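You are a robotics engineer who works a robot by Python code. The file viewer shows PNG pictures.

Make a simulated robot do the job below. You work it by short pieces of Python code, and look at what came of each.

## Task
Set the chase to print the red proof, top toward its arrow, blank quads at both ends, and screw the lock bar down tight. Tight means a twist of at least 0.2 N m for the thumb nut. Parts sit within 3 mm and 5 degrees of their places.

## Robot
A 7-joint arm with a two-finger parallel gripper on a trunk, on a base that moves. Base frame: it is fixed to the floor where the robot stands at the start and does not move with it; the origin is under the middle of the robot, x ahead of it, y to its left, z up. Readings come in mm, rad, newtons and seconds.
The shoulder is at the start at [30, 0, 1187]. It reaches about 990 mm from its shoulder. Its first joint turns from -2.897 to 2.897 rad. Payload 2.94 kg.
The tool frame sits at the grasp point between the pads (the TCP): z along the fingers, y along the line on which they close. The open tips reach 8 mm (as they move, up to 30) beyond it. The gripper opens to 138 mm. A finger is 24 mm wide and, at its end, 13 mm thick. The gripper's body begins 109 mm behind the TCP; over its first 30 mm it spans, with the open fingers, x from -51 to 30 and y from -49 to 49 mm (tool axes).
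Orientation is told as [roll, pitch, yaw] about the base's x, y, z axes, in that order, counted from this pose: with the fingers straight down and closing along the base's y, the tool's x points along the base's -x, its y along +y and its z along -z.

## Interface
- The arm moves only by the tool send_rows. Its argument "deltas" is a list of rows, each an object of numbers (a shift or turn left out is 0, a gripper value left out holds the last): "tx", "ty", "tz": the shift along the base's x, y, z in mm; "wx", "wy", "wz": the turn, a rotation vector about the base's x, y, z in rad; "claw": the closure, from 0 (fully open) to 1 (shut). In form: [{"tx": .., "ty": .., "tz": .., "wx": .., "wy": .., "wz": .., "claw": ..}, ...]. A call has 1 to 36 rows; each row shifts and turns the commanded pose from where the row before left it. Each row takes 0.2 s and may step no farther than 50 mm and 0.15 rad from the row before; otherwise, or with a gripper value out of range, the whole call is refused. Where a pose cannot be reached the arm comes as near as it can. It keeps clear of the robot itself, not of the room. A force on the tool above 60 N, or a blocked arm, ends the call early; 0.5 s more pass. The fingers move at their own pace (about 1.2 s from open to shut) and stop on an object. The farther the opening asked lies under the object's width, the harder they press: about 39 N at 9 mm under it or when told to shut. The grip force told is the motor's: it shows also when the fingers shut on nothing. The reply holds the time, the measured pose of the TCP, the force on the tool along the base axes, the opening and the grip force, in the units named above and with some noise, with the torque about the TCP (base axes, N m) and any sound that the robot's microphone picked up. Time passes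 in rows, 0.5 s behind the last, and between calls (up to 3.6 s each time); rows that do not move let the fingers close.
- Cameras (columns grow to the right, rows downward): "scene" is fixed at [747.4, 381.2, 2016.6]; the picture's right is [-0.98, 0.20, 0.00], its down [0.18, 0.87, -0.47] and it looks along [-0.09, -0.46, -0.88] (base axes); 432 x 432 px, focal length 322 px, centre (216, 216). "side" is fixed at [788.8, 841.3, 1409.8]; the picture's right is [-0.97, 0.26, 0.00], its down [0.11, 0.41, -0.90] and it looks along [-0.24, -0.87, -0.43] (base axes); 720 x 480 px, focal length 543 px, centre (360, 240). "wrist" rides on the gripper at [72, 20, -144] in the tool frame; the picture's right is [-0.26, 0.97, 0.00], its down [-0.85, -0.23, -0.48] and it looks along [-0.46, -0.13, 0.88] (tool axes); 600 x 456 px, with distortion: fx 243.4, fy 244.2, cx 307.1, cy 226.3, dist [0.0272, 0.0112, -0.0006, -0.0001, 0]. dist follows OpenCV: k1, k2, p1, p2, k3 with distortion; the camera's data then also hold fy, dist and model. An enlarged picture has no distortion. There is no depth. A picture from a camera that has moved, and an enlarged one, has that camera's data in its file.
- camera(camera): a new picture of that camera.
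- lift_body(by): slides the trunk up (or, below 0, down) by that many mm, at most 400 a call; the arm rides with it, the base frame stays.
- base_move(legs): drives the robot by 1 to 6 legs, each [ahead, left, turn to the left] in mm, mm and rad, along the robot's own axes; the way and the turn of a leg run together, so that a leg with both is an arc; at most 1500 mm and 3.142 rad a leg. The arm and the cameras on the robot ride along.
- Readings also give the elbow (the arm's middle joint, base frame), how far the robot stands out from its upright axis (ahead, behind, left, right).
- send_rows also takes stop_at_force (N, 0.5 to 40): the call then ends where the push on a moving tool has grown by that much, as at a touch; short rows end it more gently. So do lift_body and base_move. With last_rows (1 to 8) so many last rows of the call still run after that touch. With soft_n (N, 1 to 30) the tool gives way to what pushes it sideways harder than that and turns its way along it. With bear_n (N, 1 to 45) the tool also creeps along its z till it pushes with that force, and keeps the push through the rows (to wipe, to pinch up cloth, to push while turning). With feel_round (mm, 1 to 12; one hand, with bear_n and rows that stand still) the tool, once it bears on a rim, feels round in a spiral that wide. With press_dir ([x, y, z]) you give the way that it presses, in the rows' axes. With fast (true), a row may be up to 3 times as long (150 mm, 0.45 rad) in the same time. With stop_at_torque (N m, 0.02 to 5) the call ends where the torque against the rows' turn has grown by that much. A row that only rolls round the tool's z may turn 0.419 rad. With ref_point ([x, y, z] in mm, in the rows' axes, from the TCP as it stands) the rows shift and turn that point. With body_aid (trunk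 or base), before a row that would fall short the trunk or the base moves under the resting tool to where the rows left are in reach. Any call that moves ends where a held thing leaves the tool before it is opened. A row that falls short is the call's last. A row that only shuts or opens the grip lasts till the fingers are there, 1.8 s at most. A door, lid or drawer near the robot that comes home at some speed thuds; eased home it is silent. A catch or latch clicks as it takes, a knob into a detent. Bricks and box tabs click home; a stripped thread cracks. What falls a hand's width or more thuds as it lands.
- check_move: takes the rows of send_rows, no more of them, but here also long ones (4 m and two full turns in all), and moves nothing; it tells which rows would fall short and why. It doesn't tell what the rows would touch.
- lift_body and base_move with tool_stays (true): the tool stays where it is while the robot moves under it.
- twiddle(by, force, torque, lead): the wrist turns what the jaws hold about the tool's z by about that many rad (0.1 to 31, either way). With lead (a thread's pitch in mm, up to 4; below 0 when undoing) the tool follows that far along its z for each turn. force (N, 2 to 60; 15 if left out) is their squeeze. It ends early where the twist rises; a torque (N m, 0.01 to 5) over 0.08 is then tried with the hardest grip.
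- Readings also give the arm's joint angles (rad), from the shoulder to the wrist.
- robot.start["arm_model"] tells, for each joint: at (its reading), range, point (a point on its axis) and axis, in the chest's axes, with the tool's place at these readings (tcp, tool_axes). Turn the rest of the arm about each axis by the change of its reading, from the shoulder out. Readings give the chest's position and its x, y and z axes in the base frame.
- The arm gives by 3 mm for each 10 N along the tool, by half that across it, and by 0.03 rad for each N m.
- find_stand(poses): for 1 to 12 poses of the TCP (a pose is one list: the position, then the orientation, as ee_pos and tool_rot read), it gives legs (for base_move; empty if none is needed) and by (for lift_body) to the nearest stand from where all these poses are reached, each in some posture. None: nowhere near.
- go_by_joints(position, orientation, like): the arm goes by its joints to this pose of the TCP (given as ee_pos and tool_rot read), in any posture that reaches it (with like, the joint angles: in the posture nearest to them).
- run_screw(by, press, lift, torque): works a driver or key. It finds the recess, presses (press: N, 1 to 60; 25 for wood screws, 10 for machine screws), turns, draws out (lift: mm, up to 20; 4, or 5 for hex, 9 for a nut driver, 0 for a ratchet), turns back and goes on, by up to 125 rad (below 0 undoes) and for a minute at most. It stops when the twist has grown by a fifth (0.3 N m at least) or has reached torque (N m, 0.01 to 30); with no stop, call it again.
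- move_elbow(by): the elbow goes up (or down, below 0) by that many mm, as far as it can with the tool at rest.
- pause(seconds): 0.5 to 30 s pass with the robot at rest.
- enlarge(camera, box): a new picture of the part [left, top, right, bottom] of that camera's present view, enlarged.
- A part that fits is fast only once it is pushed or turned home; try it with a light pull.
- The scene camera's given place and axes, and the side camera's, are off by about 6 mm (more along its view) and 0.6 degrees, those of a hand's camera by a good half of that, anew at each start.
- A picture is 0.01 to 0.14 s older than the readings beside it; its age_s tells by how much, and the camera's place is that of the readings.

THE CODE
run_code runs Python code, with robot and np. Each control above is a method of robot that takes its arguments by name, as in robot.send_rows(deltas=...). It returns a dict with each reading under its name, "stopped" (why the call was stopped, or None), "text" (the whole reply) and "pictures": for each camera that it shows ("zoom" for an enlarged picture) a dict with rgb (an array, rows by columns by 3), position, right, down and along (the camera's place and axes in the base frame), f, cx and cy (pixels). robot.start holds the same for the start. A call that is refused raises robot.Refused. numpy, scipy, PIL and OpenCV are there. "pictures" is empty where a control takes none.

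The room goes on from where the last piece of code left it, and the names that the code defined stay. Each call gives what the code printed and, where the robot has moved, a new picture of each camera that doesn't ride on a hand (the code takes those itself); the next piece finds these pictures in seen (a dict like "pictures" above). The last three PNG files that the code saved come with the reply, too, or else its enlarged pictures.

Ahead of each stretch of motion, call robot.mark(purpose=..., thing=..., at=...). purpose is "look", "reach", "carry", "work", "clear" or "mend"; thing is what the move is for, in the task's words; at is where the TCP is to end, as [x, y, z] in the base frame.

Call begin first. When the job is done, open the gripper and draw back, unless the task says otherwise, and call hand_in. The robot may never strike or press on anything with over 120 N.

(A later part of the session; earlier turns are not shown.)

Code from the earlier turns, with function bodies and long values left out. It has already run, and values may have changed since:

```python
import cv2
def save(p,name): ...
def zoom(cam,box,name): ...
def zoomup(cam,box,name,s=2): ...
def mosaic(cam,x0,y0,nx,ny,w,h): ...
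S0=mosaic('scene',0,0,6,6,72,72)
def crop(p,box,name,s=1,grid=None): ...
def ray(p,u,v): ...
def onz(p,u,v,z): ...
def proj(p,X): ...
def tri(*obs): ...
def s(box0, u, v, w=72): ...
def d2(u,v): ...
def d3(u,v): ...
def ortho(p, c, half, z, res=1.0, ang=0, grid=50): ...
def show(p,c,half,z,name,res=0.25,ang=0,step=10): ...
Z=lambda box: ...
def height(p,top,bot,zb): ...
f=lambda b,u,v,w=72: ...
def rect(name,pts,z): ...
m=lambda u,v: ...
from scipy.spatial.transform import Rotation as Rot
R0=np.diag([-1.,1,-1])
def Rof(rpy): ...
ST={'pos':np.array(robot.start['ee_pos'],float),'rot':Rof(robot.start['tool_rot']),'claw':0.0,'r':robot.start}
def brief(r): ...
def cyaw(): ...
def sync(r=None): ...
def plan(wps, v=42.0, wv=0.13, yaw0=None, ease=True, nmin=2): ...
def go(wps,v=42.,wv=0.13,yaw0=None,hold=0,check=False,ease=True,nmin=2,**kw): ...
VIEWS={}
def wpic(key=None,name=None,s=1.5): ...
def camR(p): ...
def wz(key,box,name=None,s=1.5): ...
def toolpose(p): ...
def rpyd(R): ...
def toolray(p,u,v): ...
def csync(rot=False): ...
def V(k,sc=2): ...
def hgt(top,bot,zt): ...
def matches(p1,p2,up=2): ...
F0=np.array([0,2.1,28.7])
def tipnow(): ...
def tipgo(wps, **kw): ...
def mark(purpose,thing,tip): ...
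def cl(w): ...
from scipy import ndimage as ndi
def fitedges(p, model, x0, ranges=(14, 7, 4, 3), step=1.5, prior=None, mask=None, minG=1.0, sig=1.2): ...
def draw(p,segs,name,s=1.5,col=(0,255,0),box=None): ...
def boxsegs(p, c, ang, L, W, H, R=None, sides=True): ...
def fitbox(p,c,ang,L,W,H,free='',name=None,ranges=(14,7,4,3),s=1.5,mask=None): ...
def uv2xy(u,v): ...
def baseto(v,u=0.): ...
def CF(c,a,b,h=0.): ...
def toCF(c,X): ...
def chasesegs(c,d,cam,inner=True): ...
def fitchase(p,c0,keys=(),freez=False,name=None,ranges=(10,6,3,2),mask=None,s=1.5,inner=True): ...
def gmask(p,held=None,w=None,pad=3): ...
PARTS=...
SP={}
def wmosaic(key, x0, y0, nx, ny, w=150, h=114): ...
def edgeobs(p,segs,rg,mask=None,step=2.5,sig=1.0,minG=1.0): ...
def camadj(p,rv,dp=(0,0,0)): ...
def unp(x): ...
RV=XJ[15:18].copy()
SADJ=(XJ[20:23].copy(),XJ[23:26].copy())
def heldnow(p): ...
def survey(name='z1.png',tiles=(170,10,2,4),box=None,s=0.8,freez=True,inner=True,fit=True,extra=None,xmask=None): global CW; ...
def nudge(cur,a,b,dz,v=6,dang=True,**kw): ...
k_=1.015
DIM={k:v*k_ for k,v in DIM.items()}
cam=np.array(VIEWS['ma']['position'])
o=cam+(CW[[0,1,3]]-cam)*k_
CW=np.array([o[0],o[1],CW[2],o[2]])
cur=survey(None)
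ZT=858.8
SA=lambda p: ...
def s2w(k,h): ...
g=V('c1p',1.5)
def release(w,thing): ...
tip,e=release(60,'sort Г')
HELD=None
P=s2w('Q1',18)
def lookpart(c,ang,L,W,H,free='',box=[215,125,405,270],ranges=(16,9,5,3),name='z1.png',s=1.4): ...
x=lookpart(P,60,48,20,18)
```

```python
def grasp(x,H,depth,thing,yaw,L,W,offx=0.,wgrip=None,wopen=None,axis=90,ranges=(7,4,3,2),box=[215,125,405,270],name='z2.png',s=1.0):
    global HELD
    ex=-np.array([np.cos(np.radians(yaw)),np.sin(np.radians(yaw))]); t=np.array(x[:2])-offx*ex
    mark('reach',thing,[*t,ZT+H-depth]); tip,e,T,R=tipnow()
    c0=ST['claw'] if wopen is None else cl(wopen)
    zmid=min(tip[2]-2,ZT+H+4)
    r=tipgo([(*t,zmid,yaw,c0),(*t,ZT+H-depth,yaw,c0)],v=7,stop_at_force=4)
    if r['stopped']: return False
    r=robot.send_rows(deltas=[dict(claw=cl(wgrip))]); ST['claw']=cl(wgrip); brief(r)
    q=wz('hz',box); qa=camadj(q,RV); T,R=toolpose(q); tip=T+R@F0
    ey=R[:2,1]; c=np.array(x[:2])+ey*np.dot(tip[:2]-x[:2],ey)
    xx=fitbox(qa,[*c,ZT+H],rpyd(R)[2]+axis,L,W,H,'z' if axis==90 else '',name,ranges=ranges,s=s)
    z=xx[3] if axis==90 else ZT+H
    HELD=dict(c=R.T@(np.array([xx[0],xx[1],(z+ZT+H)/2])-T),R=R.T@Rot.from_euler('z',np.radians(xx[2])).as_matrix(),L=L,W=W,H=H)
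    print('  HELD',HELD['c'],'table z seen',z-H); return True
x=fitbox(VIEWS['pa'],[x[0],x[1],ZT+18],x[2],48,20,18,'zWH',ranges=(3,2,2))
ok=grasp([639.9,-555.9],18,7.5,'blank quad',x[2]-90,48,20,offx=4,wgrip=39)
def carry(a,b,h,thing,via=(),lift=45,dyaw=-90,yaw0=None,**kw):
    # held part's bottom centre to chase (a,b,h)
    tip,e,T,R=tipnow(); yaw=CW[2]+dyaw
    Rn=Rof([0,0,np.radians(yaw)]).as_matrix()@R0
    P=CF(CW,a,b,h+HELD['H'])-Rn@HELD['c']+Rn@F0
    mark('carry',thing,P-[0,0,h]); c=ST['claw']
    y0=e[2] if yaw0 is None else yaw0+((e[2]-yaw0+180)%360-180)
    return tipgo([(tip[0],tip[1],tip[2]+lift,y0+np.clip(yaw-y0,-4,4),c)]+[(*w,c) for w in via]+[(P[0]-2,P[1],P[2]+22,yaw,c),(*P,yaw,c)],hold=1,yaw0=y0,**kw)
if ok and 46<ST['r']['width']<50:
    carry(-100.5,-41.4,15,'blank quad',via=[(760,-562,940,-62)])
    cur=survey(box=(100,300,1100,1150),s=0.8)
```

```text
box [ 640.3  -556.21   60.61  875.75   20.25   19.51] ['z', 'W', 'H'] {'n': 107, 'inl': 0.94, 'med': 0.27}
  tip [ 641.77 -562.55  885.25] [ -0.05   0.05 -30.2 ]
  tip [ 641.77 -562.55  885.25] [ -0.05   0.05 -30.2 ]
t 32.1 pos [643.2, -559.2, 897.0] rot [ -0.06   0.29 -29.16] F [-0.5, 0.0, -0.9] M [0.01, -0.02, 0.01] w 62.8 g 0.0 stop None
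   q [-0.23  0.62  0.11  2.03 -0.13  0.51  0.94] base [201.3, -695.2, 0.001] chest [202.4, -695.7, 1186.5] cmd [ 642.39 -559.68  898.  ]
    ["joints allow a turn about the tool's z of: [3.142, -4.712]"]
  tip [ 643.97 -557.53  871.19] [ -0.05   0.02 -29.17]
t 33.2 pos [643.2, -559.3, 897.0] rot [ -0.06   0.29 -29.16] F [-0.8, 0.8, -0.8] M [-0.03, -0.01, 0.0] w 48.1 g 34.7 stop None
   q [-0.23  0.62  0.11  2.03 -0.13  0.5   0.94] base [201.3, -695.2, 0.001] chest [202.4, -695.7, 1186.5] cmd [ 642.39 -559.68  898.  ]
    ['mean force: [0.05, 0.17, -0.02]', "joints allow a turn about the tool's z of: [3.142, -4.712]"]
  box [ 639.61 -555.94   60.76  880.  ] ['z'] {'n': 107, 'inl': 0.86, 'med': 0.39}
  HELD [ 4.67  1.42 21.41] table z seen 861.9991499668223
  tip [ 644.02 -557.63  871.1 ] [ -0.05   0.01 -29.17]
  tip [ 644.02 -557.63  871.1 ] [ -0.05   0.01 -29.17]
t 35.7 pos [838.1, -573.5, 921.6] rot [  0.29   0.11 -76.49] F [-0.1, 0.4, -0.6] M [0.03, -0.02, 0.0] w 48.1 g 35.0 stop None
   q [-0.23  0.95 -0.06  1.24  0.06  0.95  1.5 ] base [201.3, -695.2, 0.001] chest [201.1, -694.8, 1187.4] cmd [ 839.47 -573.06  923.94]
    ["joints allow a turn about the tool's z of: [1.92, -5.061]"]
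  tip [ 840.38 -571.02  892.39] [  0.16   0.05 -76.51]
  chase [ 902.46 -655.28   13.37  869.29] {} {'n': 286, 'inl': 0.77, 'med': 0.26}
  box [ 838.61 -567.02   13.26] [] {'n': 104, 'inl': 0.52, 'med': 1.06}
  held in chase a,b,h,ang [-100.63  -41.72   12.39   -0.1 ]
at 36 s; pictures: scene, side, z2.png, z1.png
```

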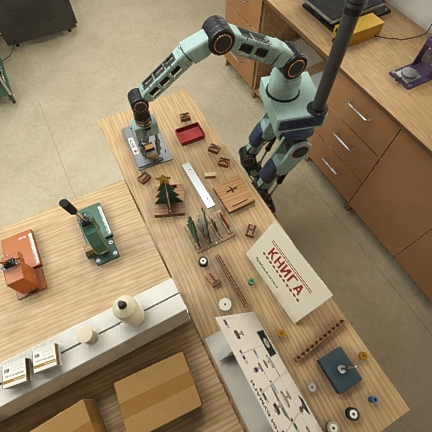

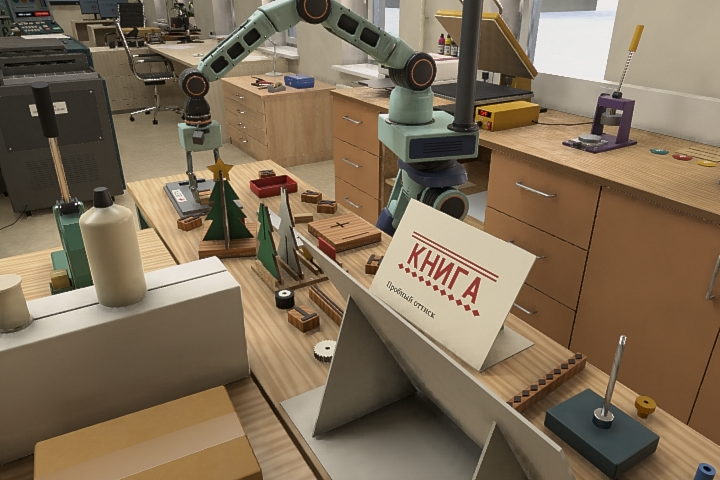

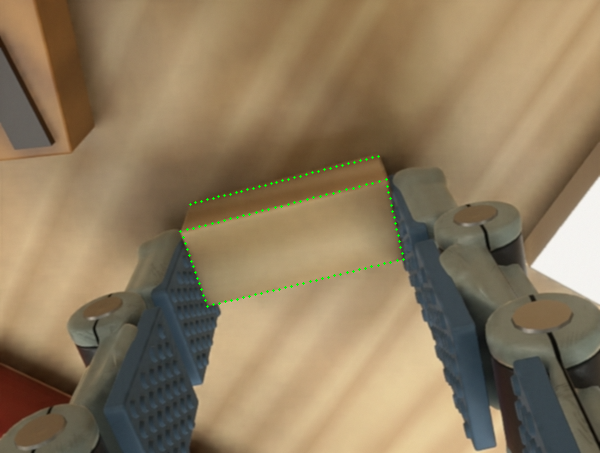

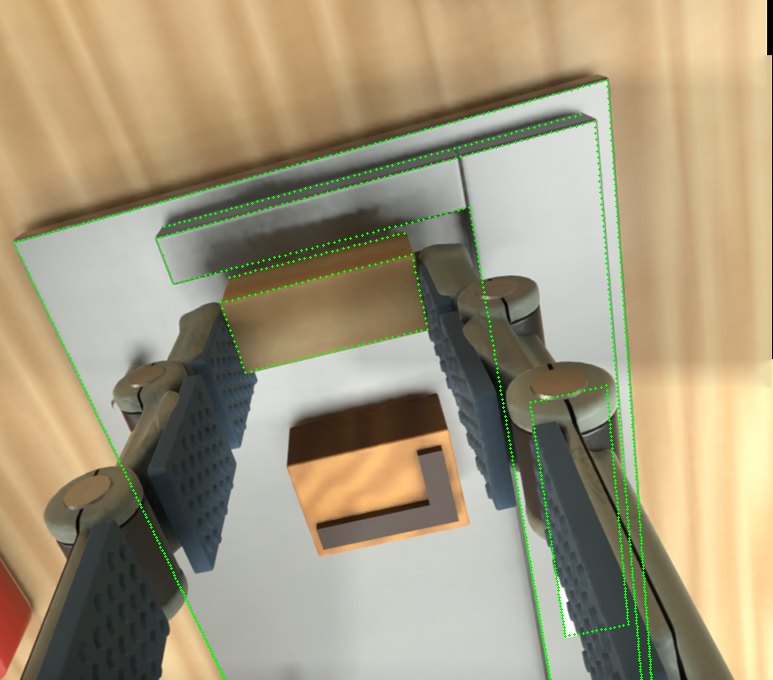

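```python
def lower(cur,pts,v=3.5,force=2.5,dang=True,**kw):
    # pts: list of (a,b,h) for the held part's bottom centre
    p=robot.camera(camera='wrist')['pictures']['wrist']; T,R=toolpose(p); ST['pos']=T.copy()
    yw=cyaw()-(cur[3] if dang else 0)
    W=[(*(T+CF(CW,*q_)-CF(CW,*cur[:3])),yw,ST['claw']) for q_ in pts]
    if force: kw['stop_at_force']=force
    return go(W,v=v,**kw)
def brief(r):
    ST['r']=r
    print('t',r['time'],'pos',r['ee_pos'],'F',r['wrist_force'],'M',r['moment'],'w',r['width'],'g',r['gripper_force'],'q',np.array(r['joint angles']),'stop',(r['stopped'] or '')[:70])
    ex=[l for l in r['text'].split('\n') if l.split(':')[0] not in ('time','ee_pos','tool_rot','wrist_force','moment','width','gripper_force','joint angles','elbow','trunk travel left (down, up)','robot x, y, heading','stands out','chest position','chest axes') and not l.startswith(('joints allow','stopped in'))]
    if ex: print('   ',ex)
r=lower(cur,[(-100.8,-41.5,7),(-101.8,-41.4,3),(-101.8,-41.4,-3)])
cur=survey(box=(250,450,950,1100),s=1.0)
```

```text
t 37.2 pos [840.1, -572.8, 914.1] F [1.3, -2.3, -0.1] M [-0.12, -0.03, 0.04] w 48.1 g 34.5 q [-0.24  0.96 -0.06  1.24  0.06  0.94  1.5 ] stop stopped in row 5: the force on the tool changed by as much as was aske
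  chase [ 902.41 -656.02   13.38  869.14] {} {'n': 258, 'inl': 0.78, 'med': 0.26}
  box [ 839.48 -567.43   13.39] [] {'n': 99, 'inl': 0.72, 'med': 0.46}
  held in chase a,b,h,ang [-100.74  -40.72    5.03    0.01]
at 37 s; pictures: scene, side, z1.png
```

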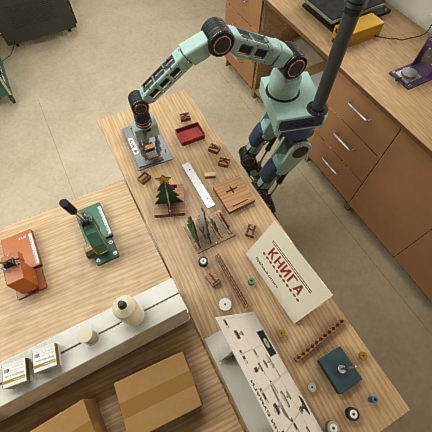

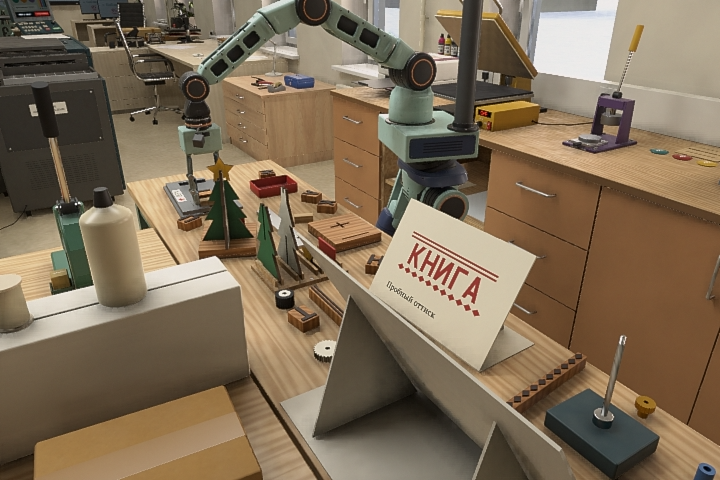

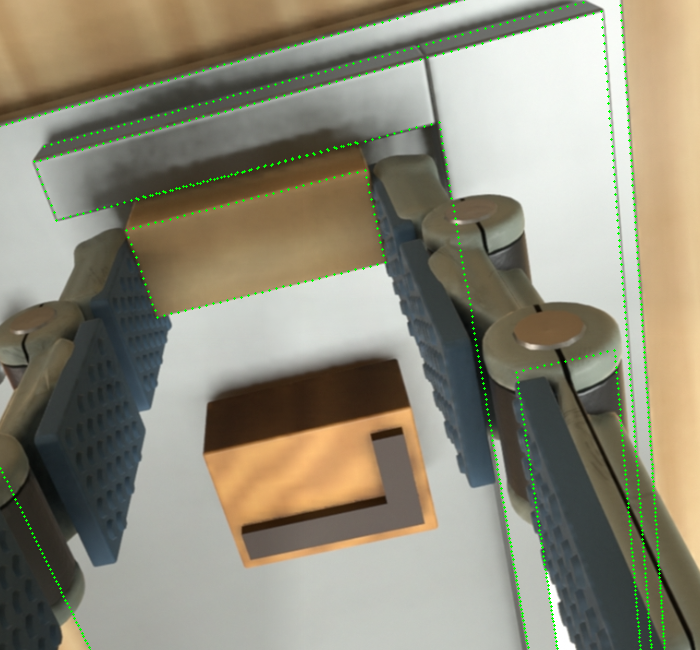

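```python
r=lower(cur,[(-100.1,-41.2,3.5),(-100.1,-41.4,-4)],v=2.5,force=4)
cur=survey(box=(250,450,950,1100),s=1.0)
ma=VIEWS['ma']
xg=fitbox(ma,CF(CW,-36.4,-41.8,22),CW[2],48,36,22,'z',ranges=(5,3,2)); print(toCF(CW,xg[[0,1,3]]))
xq=fitbox(ma,CF(CW,cur[0],cur[1],18),CW[2],48,20,0.01,'zW',ranges=(5,3,2)); print(toCF(CW,xq[[0,1,3]]))
zs=zoomup('scene',[110,108,182,180],'z2.png',2)
```

```text
t 39.1 pos [839.8, -571.8, 909.1] F [-0.5, -2.5, 0.1] M [-0.07, -0.03, 0.01] w 48.1 g 34.5 q [-0.24  0.98 -0.06  1.22  0.06  0.95  1.5 ] stop stopped in row 6: the force on the tool changed by as much as was aske
  chase [ 903.55 -656.85   13.29  870.79] {} {'n': 256, 'inl': 0.8, 'med': 0.26}
  box [ 840.56 -567.88   13.29] [] {'n': 110, 'inl': 0.71, 'med': 0.48}
  held in chase a,b,h,ang [-101.06  -40.86   -0.73    0.  ]
  box [ 854.69 -631.06   13.87  892.79] ['z'] {'n': 110, 'inl': 1.0, 'med': 0.47}
[-36.33 -41.63  21.99]
  box [ 840.61 -567.67   13.44  888.87   20.31] ['z', 'W'] {'n': 108, 'inl': 1.0, 'med': 0.08}
[-101.26  -40.76   18.08]
at 39 s; pictures: scene, side, z1.png, z2.png
```

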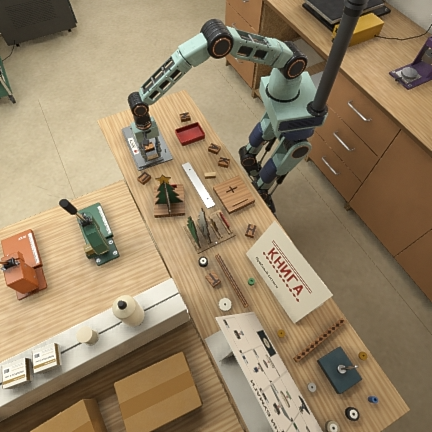

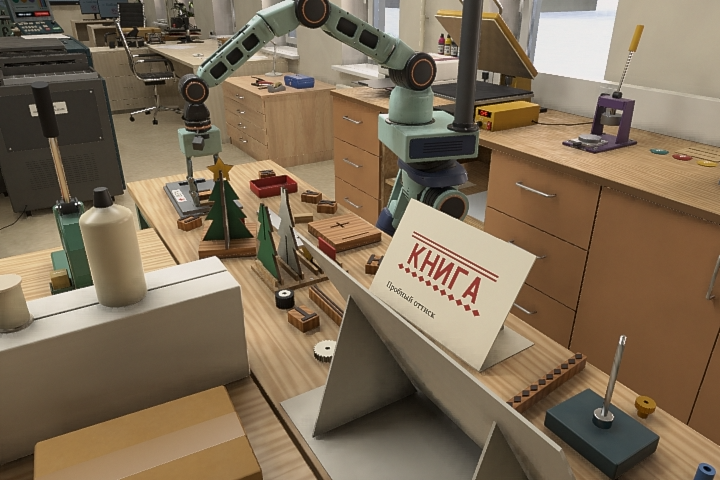

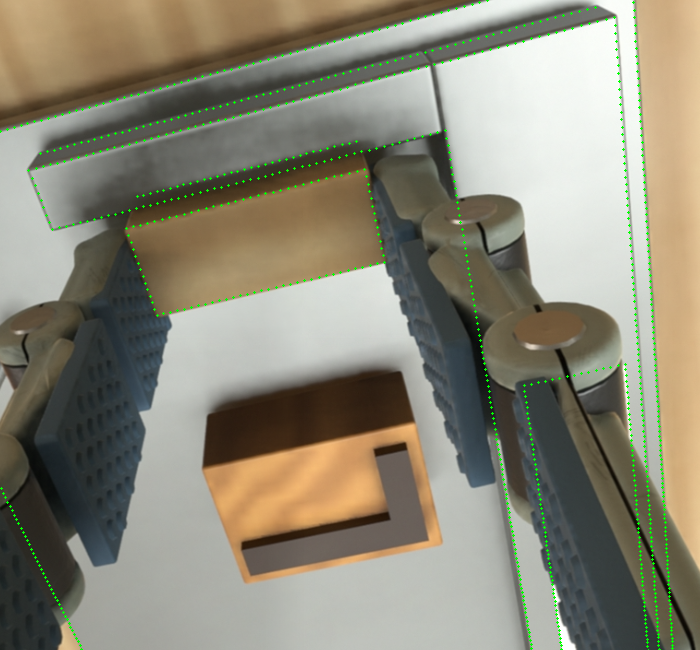

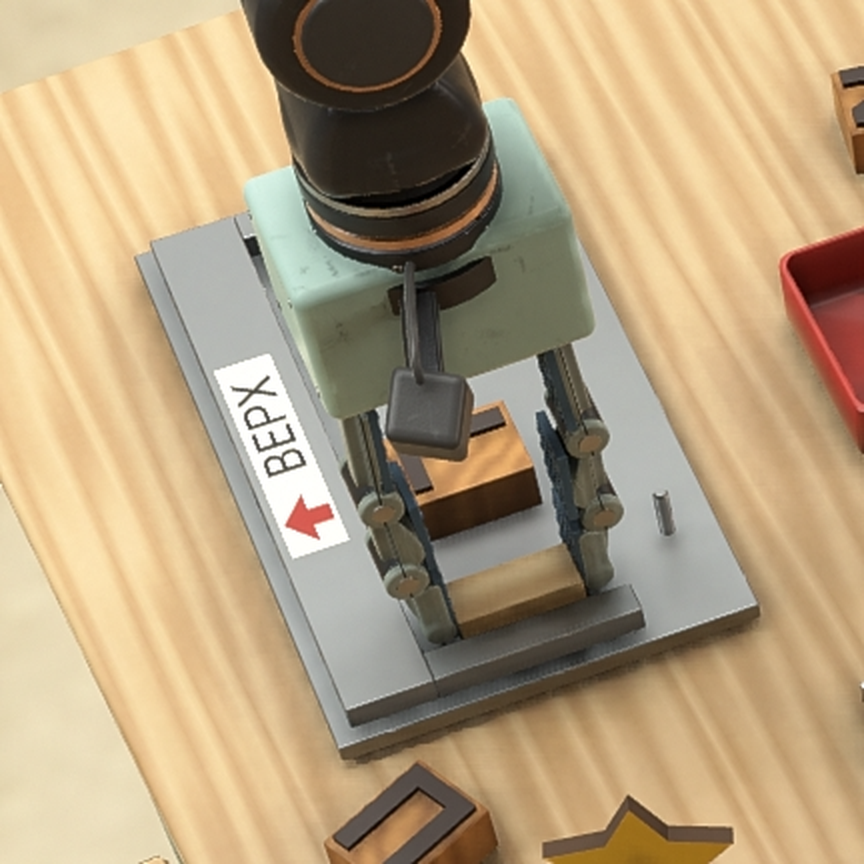

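```python
tip,e=release(60,'blank quad'); HELD=None
P=s2w('A',22)+[-1.9,3.6,0]
mark('reach','sort А',P-[0,0,8])
tipgo([(tip[0],tip[1],tip[2]+24,e[2],cl(60)),(tip[0]-70,tip[1],935,-45,cl(62)),(P[0]+8,P[1],918,49,cl(66)),(P[0],P[1],P[2]+11,52.6,cl(66))],hold=1)
x=lookpart(P,142.6,48,36,22,s=1.2)
```

```text
tip [ 842.31 -571.87  880.78] [ -0.3   -0.23 -76.52]
  tip [ 840.97 -568.    879.41] [ -0.29  -0.17 -76.39]
t 44.2 pos [564.0, -574.8, 921.1] F [-0.2, 0.0, 0.5] M [0.0, 0.02, -0.01] w 65.6 g 0.0 q [ 0.01  0.47  0.41  2.3  -0.42  0.45 -0.18] stop 
  tip [ 561.89 -572.43  890.88] [-0.03  0.1  52.36]
  box [ 557.94 -572.37  141.75] [] {'n': 131, 'inl': 0.99, 'med': 0.25}
at 44 s; pictures: scene, side, z1.png
```

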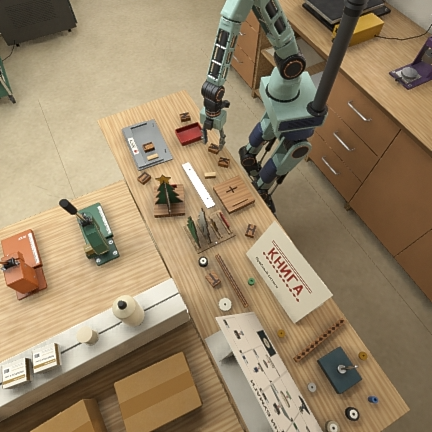

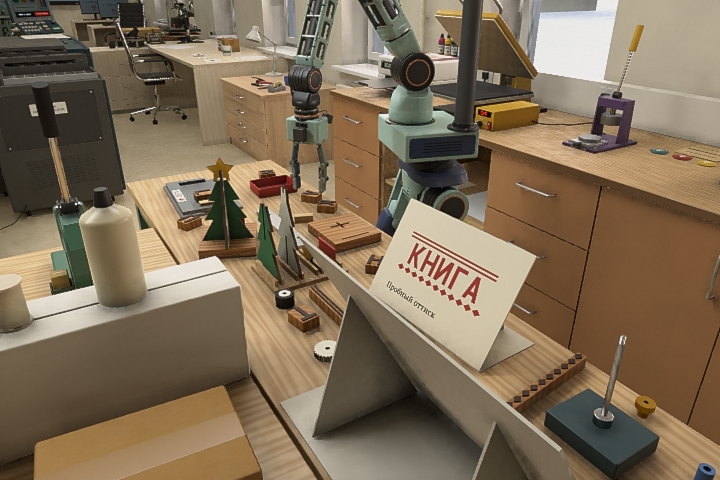

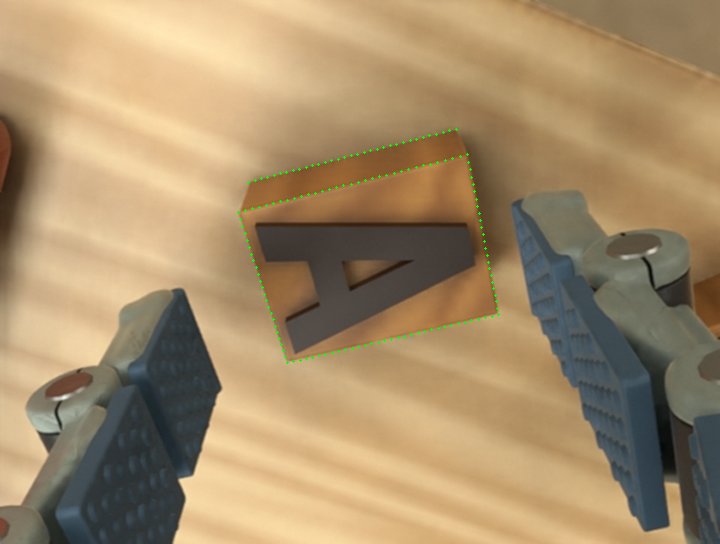

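```python
PLACED={'Q1':[-101.2,-40.8,0,48,20,18],'G':[-36.3,-41.6,0,48,36,22]}
def pmask(p,skip=None,pad=4):
    m=np.zeros(p['rgb'].shape[:2],np.uint8)
    for k,(a,b,an,L,W,H) in PLACED.items():
        if k==skip: continue
        X=np.array([CF(CW,a+i*W/2,b+j*L/2,h) for i in (-1,1) for j in (-1,1) for h in (0,H+1)])
        cv2.fillConvexPoly(m,cv2.convexHull(proj(p,X).astype(np.int32)),1)
    return cv2.dilate(m,np.ones((2*pad+1,2*pad+1),np.uint8))>0
def darkmask(p):
    I=p['rgb'].astype(np.float32); I=ndi.gaussian_filter(I,(1,1,0))
    m=(I[...,0]-I[...,2]<0.33*I[...,0])&(I.max(2)<125)
    return cv2.dilate(cv2.erode(m.astype(np.uint8),np.ones((5,5),np.uint8)),np.ones((11,11),np.uint8))>0
def fitplaced(ma,keys=None,upd=True,gm=True,ranges=(6,4,3)):
    sg=[]; mk=(gmask(ma,HELD)|ma['void']) if gm else None
    for k in (keys or list(PLACED)):
        a,b,an,L,W,H=PLACED[k]
        model=lambda x: boxsegs(ma,CF(CW,x[0],x[1],H),CW[2]+x[2],L-0.2,W-0.2,H,sides=[])[0]
        try: x,info=fitedges(ma,model,[a,b,an],ranges,mask=mk,prior=lambda y:[(y[0]-a)*0.3,(y[1]-b)*0.3,(y[2]-an)*0.3])
        except Exception as ex: print('   ',k,'not seen'); continue
        print('   ',k,x,info); sg+=model(x)
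        if upd and info['n']>50: PLACED[k][:3]=list(x)
    return sg
def sv(box=(200,380,1000,1130),s=0.95,keys=None,**kw): return survey(box=box,s=s,xmask=pmask,extra=lambda ma:fitplaced(ma,keys),**kw)
ok=grasp(x,22,8.5,'sort А',x[2]-90,48,36,wgrip=39,s=0.7)
if ok and 46<ST['r']['width']<50:
    carry(-73.0,-41.4,29,'sort А',via=[(700,-590,955,-25)])
    cur=sv()
```

```text
tip [ 561.89 -572.43  890.88] [-0.03  0.1  52.36]
  tip [ 561.89 -572.43  890.88] [-0.03  0.1  52.36]
t 45.6 pos [559.4, -574.9, 903.0] F [0.5, -0.5, -0.4] M [-0.02, -0.01, 0.01] w 65.6 g 0.0 q [-0.04  0.51  0.35  2.31 -0.46  0.39 -0.13] stop 
  tip [ 557.76 -572.47  873.91] [ 0.01  0.23 51.76]
t 46.9 pos [559.9, -574.9, 901.8] F [-0.6, 0.4, 1.3] M [-0.01, 0.02, 0.03] w 47.8 g 33.8 q [-0.04  0.51  0.35  2.31 -0.46  0.39 -0.13] stop 
    ['mean force: [0.01, -0.09, 0.19]']
  box [ 557.95 -572.19  142.18  880.14] ['z'] {'n': 129, 'inl': 0.98, 'med': 0.24}
  HELD [-1.08  1.64 20.9 ] table z seen 858.1369390355036
  tip [ 556.9  -572.76  872.67] [ 0.1   0.16 51.84]
  tip [ 556.9  -572.76  872.67] [ 0.1   0.16 51.84]
t 51.5 pos [846.8, -597.9, 943.8] F [-0.5, -0.4, -0.7] M [0.02, 0.01, -0.03] w 47.8 g 34.6 q [-0.19  0.92 -0.06  1.22  0.06  0.99  1.46] stop 
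  tip [ 848.11 -597.    916.15] [  0.22   0.15 -76.58]
  chase [ 903.3  -657.4    13.37  870.55] {} {'n': 371, 'inl': 0.96, 'med': 0.25}
  box [ 847.98 -598.1    13.62] [] {'n': 123, 'inl': 0.85, 'med': 0.51}
  held in chase a,b,h,ang [-70.48 -40.11  31.39   0.24]
    Q1 [-101.64  -39.95    0.06] {'n': 69, 'inl': 0.9, 'med': 0.46}
    G [-36.36 -41.54   0.5 ] {'n': 45, 'inl': 0.87, 'med': 0.03}
at 52 s; pictures: scene, side, z2.png, z1.png
```

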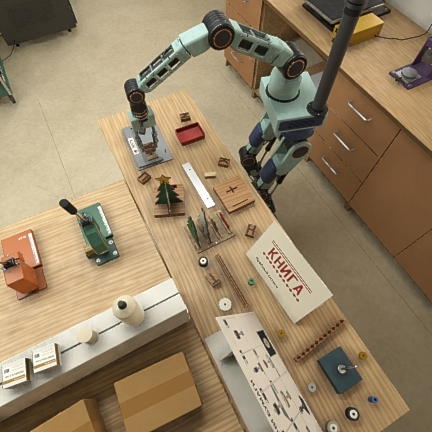

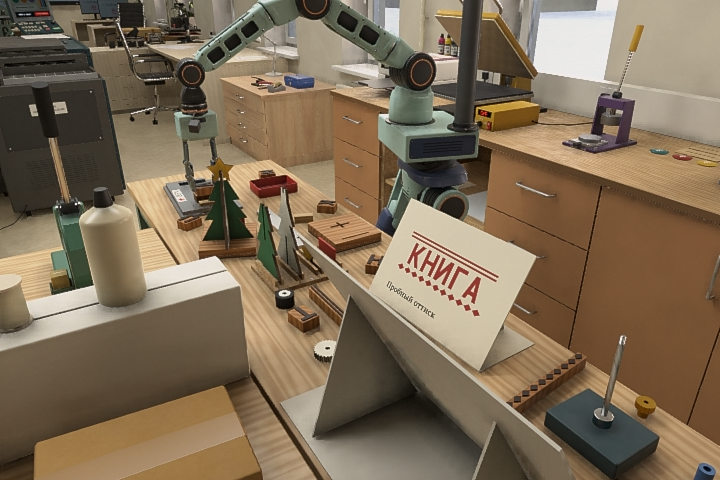

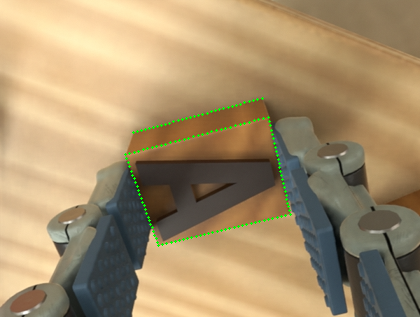

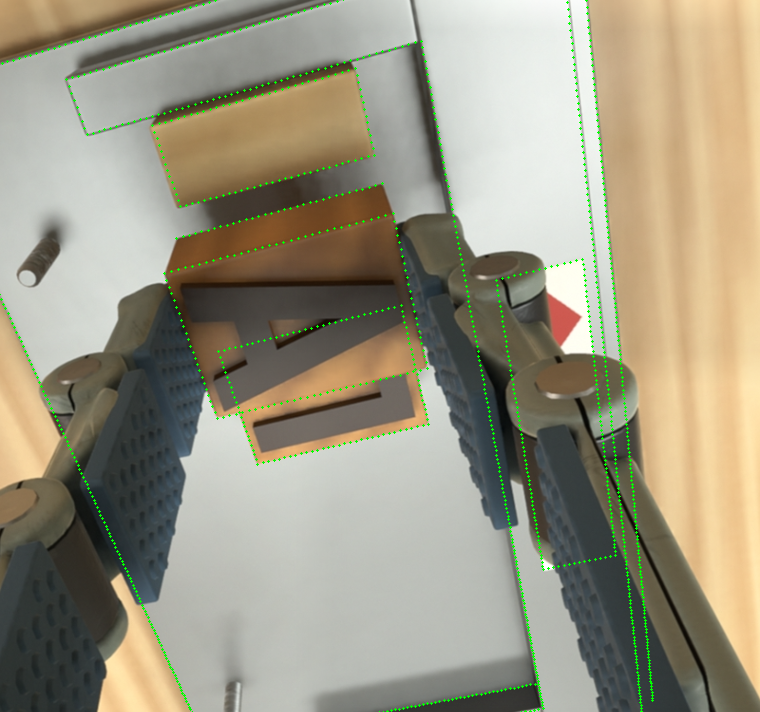

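```python
r=lower(cur,[(-73.4,-41.4,25),(-73.4,-41.4,20)],v=4,force=3)
cur=sv()
```

```text
t 53.0 pos [843.5, -594.5, 932.4] F [0.0, 0.5, -0.1] M [0.01, 0.01, 0.02] w 47.8 g 34.2 q [-0.2   0.93 -0.06  1.24  0.06  0.97  1.47] stop 
  chase [ 902.5  -656.33   13.37  869.81] {} {'n': 327, 'inl': 0.99, 'med': 0.25}
  box [ 844.39 -594.48   13.08] [] {'n': 128, 'inl': 0.93, 'med': 0.45}
  held in chase a,b,h,ang [-73.62 -42.24  19.89  -0.29]
    Q1 [-101.67  -39.96   -0.  ] {'n': 40, 'inl': 1.0, 'med': 0.07}
    G [-36.3  -41.74   0.49] {'n': 59, 'inl': 0.75, 'med': 0.48}
at 53 s; pictures: scene, side, z1.png
```

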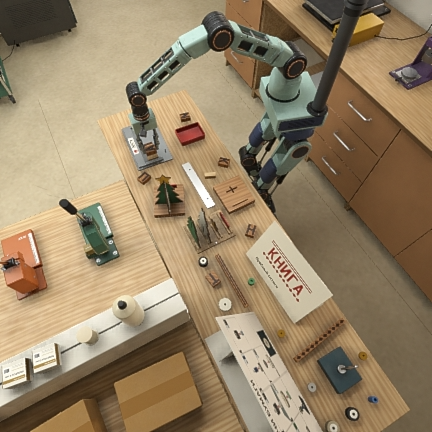

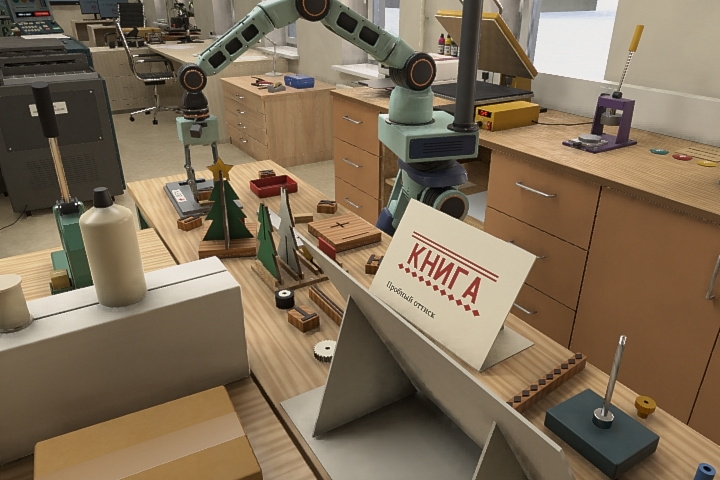

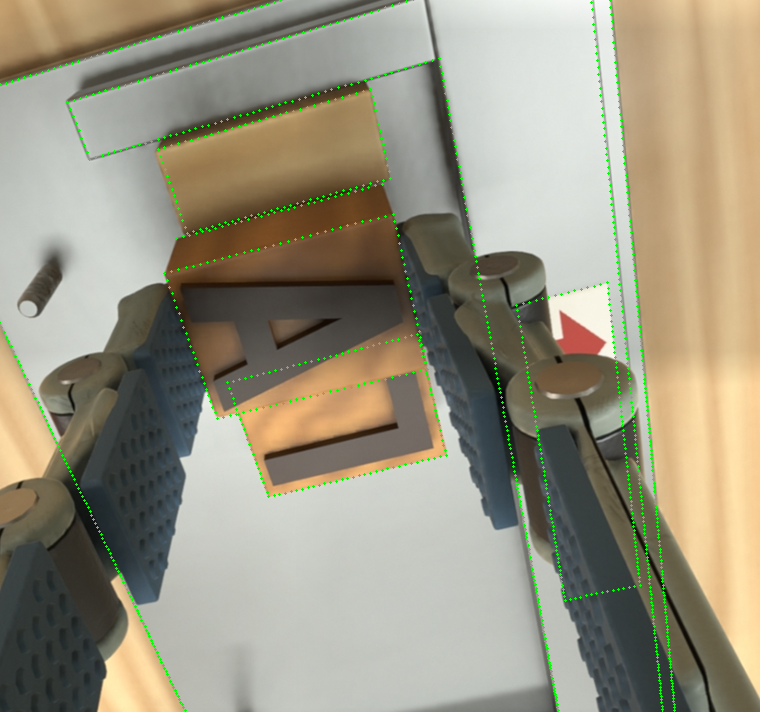

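```python
r=lower(cur,[(-72.8,-41.7,19.4),(-72.8,-41.4,15),(-73.1,-41.3,6),(-73.2,-41.3,-2.5)],v=3,force=3.5)
cur=sv()
```

```text
t 55.4 pos [844.4, -594.4, 912.9] F [0.7, -0.2, 1.0] M [-0.04, -0.02, 0.03] w 47.8 g 34.7 q [-0.2   0.97 -0.06  1.23  0.07  0.94  1.47] stop stopped in row 9: the force on the tool changed by as much as was aske
  chase [ 903.94 -656.22   13.41  869.56] {} {'n': 256, 'inl': 0.97, 'med': 0.25}
  box [ 846.45 -594.23   13.2 ] [] {'n': 117, 'inl': 0.91, 'med': 0.27}
  held in chase a,b,h,ang [-73.62 -41.55  -0.01  -0.21]
    Q1 [-101.66  -40.11   -0.07] {'n': 40, 'inl': 1.0, 'med': 0.1}
    G [-36.06 -41.79  -0.04] {'n': 71, 'inl': 0.7, 'med': 0.52}
at 55 s; pictures: scene, side, z1.png
```

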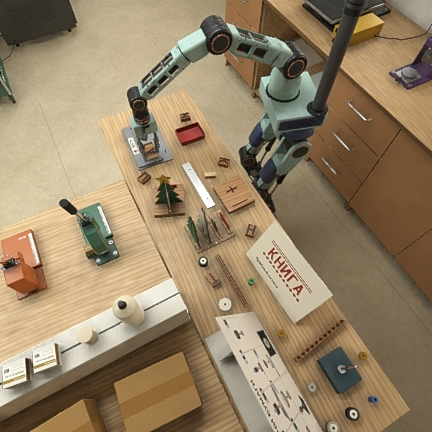

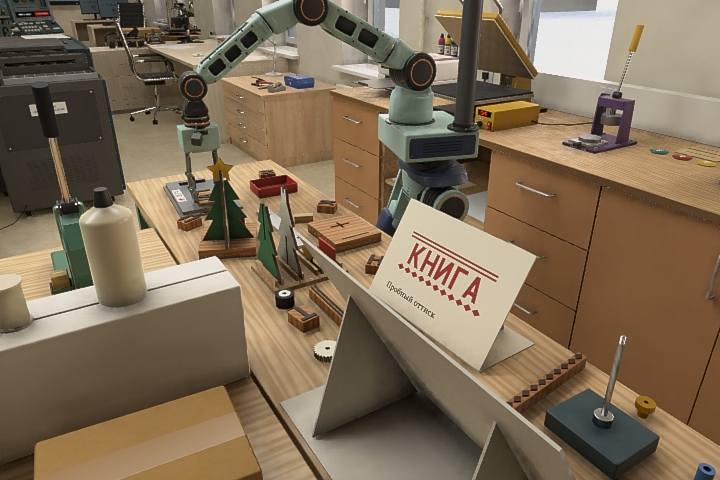

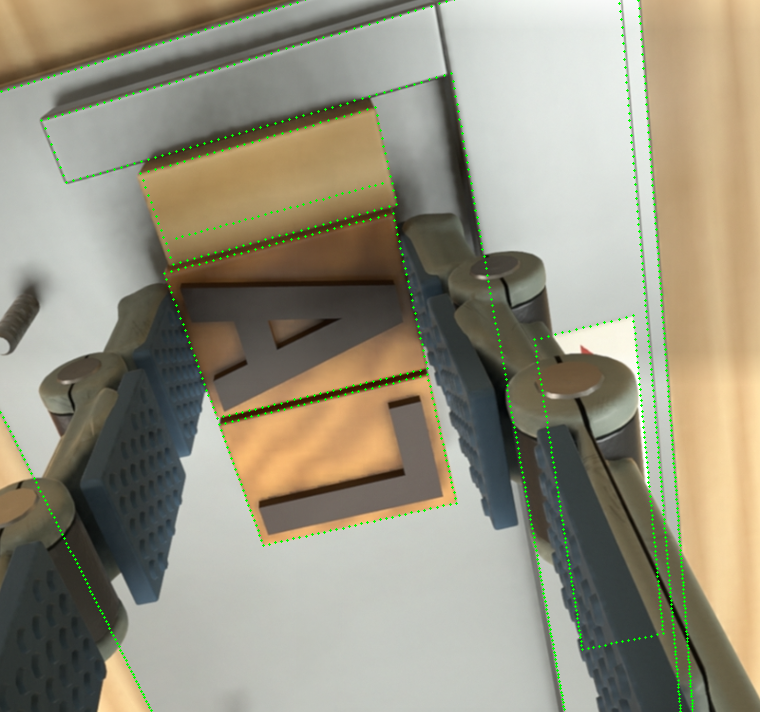

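```python
PLACED['A']=[cur[0],cur[1],cur[3],48,36,22]
tip,e=release(60,'sort А'); HELD=None
P=s2w('Q2',18)+[-3.5,3.5,0]
mark('reach','blank quad',P-[0,0,7])
tipgo([(tip[0],tip[1],tip[2]+22,e[2],cl(60)),(tip[0]-70,tip[1]+40,932,-82,cl(60)),(P[0]+6,P[1]-4,912,-96,cl(61)),(P[0],P[1],P[2]+11,-96.3,cl(61))],hold=1)
x=lookpart(P,-6.3,48,20,18,s=1.2)
```

```text
tip [ 846.6  -593.2   883.75] [  0.3    0.13 -77.  ]
  tip [ 844.37 -593.21  884.59] [  0.26   0.1  -77.03]
t 58.4 pos [605.1, -433.1, 914.9] F [0.0, 0.9, 0.5] M [0.01, 0.02, 0.0] w 59.6 g 0.0 q [-0.73  0.62 -0.14  1.95  0.14  0.58  2.17] stop 
  tip [ 606.19 -432.69  886.69] [  0.03  -0.16 -96.15]
  box [ 606.69 -432.96   -5.77] [] {'n': 103, 'inl': 0.64, 'med': 0.54}
at 58 s; pictures: scene, side, z1.png
```

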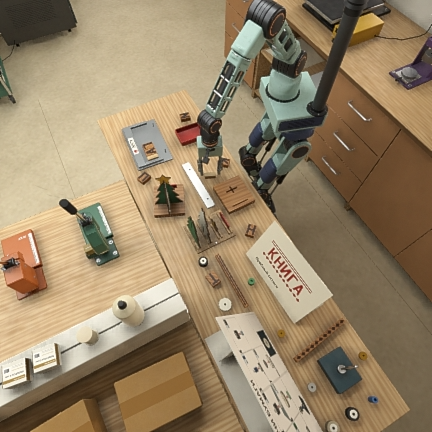

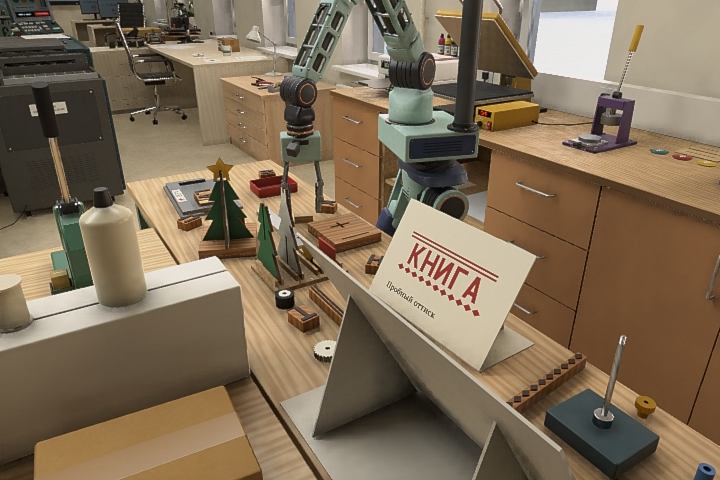

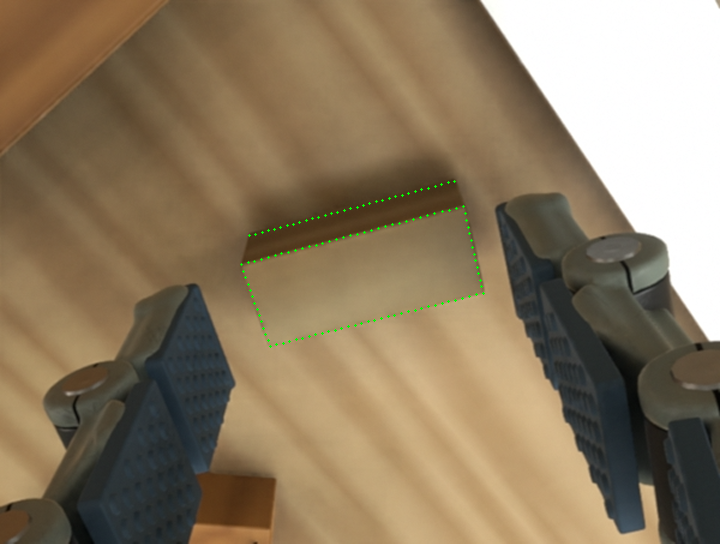

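```python
g=V('pa',1.2); e1,e2=onz(*g(484,0),ZT+13),onz(*g(692,318),ZT+13); print(e1,e2)
dd=(e2-e1)[:2]/np.linalg.norm(e2-e1); fc=np.array(x[:2])+43*np.array([0.995,-0.1])+16*np.array([0.1,0.995]); clr=abs(np.cross(np.r_[dd,0],np.r_[fc-e1[:2],0])[2]); print('clear',clr)
if clr>4:
    ok=grasp(x,18,7.5,'blank quad',x[2]-90,48,20,offx=-4,wgrip=39,s=0.7)
    if ok and 46<ST['r']['width']<50:
        carry(100,-41.3,14,'blank quad',via=[(760,-600,950,-84),(865,-735,940,-78)])
        cur=sv(keys=['G'],box=(100,0,1100,1130),s=0.8)
```

```text
[ 647.55 -390.03  871.8 ] [ 671.35 -470.22  871.8 ]
clear 5.532554113272919
  tip [ 606.19 -432.69  886.69] [  0.03  -0.16 -96.15]
  tip [ 606.19 -432.69  886.69] [  0.03  -0.16 -96.15]
t 59.7 pos [604.7, -429.4, 899.7] F [-0.3, -0.3, -0.4] M [0.0, 0.01, 0.01] w 59.6 g 0.1 q [-0.73  0.66 -0.13  1.94  0.15  0.56  2.16] stop 
  tip [ 606.38 -430.26  871.77] [ -0.07  -0.2  -95.51]
t 60.7 pos [604.8, -429.1, 899.9] F [0.1, -0.3, 0.2] M [-0.01, 0.0, -0.06] w 47.9 g 34.2 q [-0.73  0.66 -0.13  1.94  0.15  0.56  2.16] stop 
    ['mean force: [-0.2, 0.2, 0.05]']
  box [ 605.4  -432.06   -5.02  878.21] ['z'] {'n': 79, 'inl': 0.97, 'med': 0.16}
  HELD [-2.85  1.47 22.66] table z seen 860.205908562221
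  tip [ 606.29 -429.31  871.45] [ -0.07  -0.26 -95.55]
  tip [ 606.29 -429.31  871.45] [ -0.07  -0.26 -95.55]
t 64.1 pos [884.1, -761.4, 923.8] F [-0.2, 0.2, -0.7] M [-0.01, -0.02, -0.02] w 47.9 g 34.5 q [ 0.06  1.07 -0.09  1.    0.09  1.08  1.2 ] stop 
  tip [ 886.07 -761.43  895.21] [ -0.14   0.19 -76.85]
  chase [ 902.14 -656.93   13.32  869.73] {} {'n': 247, 'inl': 0.99, 'med': 0.22}
  box [ 886.08 -764.56   13.84] [] {'n': 87, 'inl': 0.97, 'med': 0.5}
  held in chase a,b,h,ang [101.03 -40.41  13.52   0.53]
    G [-35.87 -42.07  -0.  ] {'n': 23, 'inl': 1.0, 'med': 0.05}
at 64 s; pictures: scene, side, z2.png, z1.png
```

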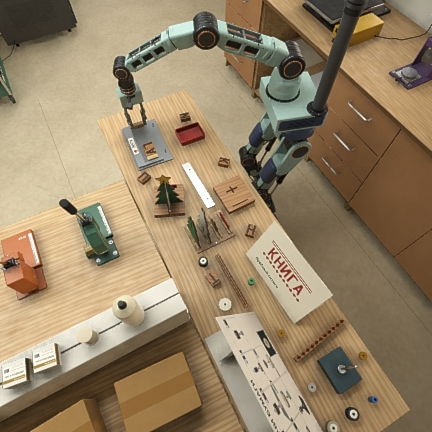

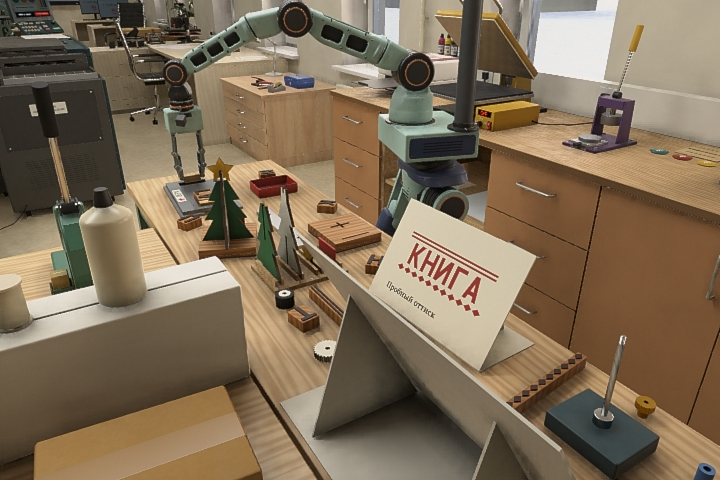

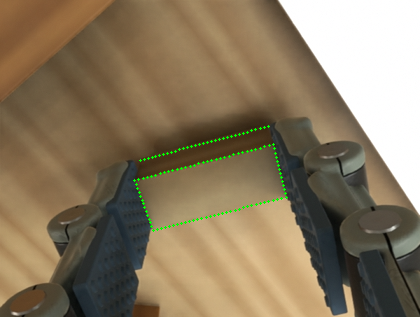

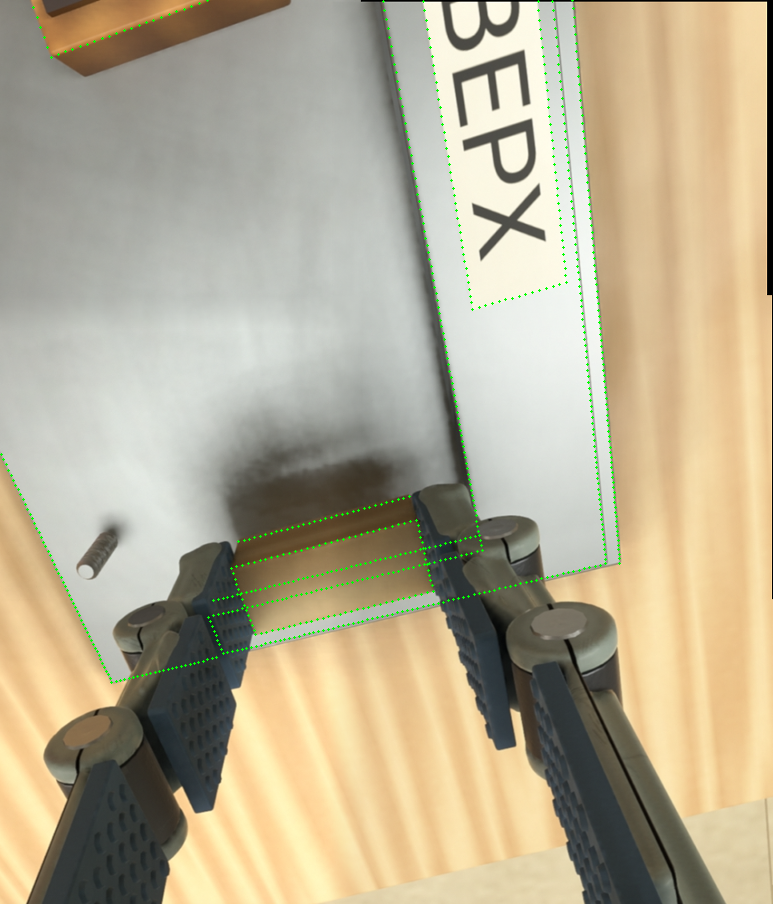

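```python
cur[3]*=0.5
r=lower(cur,[(100.2,-41.2,11.5),(100.2,-41.4,6),(101.5,-41.4,1.5),(101.6,-41.4,-3)],v=3,force=4)
cur=sv(keys=['G'],box=(100,300,1100,1050),s=0.7)
```

```text
t 65.9 pos [884.6, -761.5, 910.3] F [-1.0, 0.2, 3.1] M [-0.03, -0.02, -0.01] w 47.9 g 34.3 q [ 0.06  1.09 -0.09  1.    0.09  1.05  1.19] stop 
  chase [ 902.95 -654.62   13.3   868.84] {} {'n': 236, 'inl': 0.99, 'med': 0.26}
  box [ 886.46 -762.98   13.75] [] {'n': 84, 'inl': 1.0, 'med': 0.43}
  held in chase a,b,h,ang [101.65 -40.99  -0.58   0.44]
    G [-36.01 -42.04   0.23] {'n': 11, 'inl': 1.0, 'med': 0.26}
at 66 s; pictures: scene, side, z1.png
```

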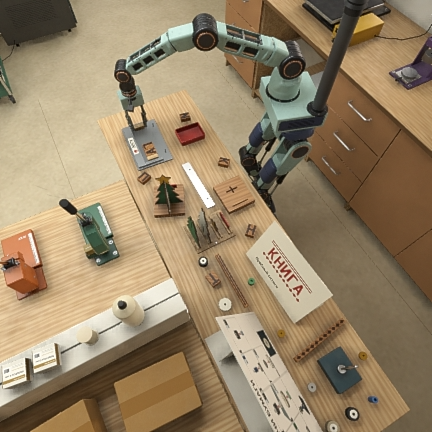

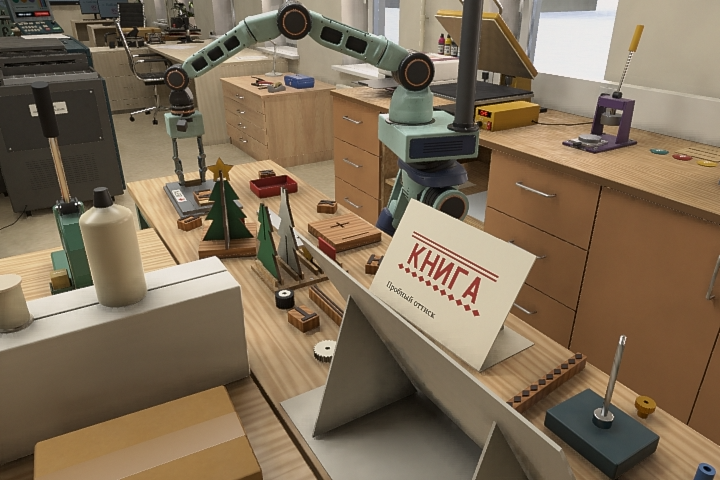

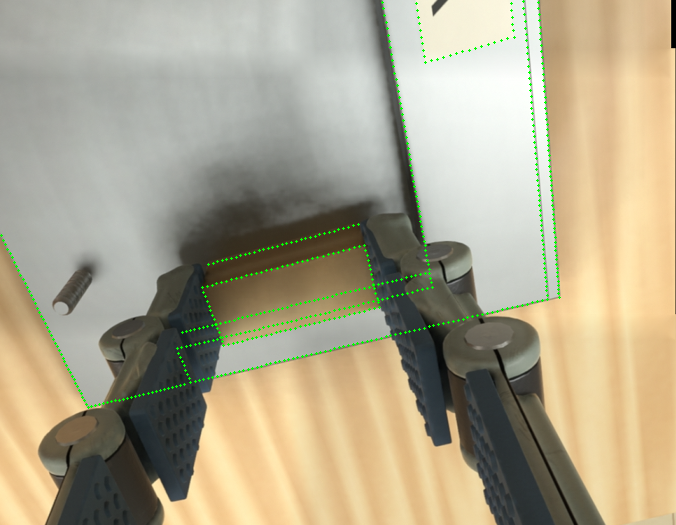

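```python
PLACED['Q2']=[cur[0],cur[1],cur[3],48,20,18]
tip,e=release(60,'blank quad'); HELD=None
P=s2w('K',22)+[-3,3.5,0]
mark('reach','sort К',P-[0,0,8])
tipgo([(tip[0],tip[1],tip[2]+26,e[2],cl(60)),(tip[0]-70,tip[1]+50,935,-84,cl(62)),(P[0]+8,P[1]-6,916,-115,cl(66)),(P[0],P[1],P[2]+11,-116,cl(66))],hold=1)
x=lookpart(P,-26,48,36,22,s=1.2)
```

```text
tip [ 886.46 -759.81  880.22] [  0.04   0.05 -76.88]
  tip [ 885.   -761.38  879.5 ] [  0.08  -0.02 -76.89]
t 69.8 pos [531.2, -485.6, 919.0] F [-0.2, -0.4, 0.7] M [0.03, -0.01, 0.0] w 65.9 g 0.0 q [-0.79  0.46 -0.19  2.26  0.2   0.43  2.46] stop 
  tip [ 532.82 -485.59  890.62] [   0.06    0.2  -116.3 ]
  box [ 534.16 -489.84  -26.81] [] {'n': 127, 'inl': 0.94, 'med': 0.27}
at 70 s; pictures: scene, side, z1.png
```

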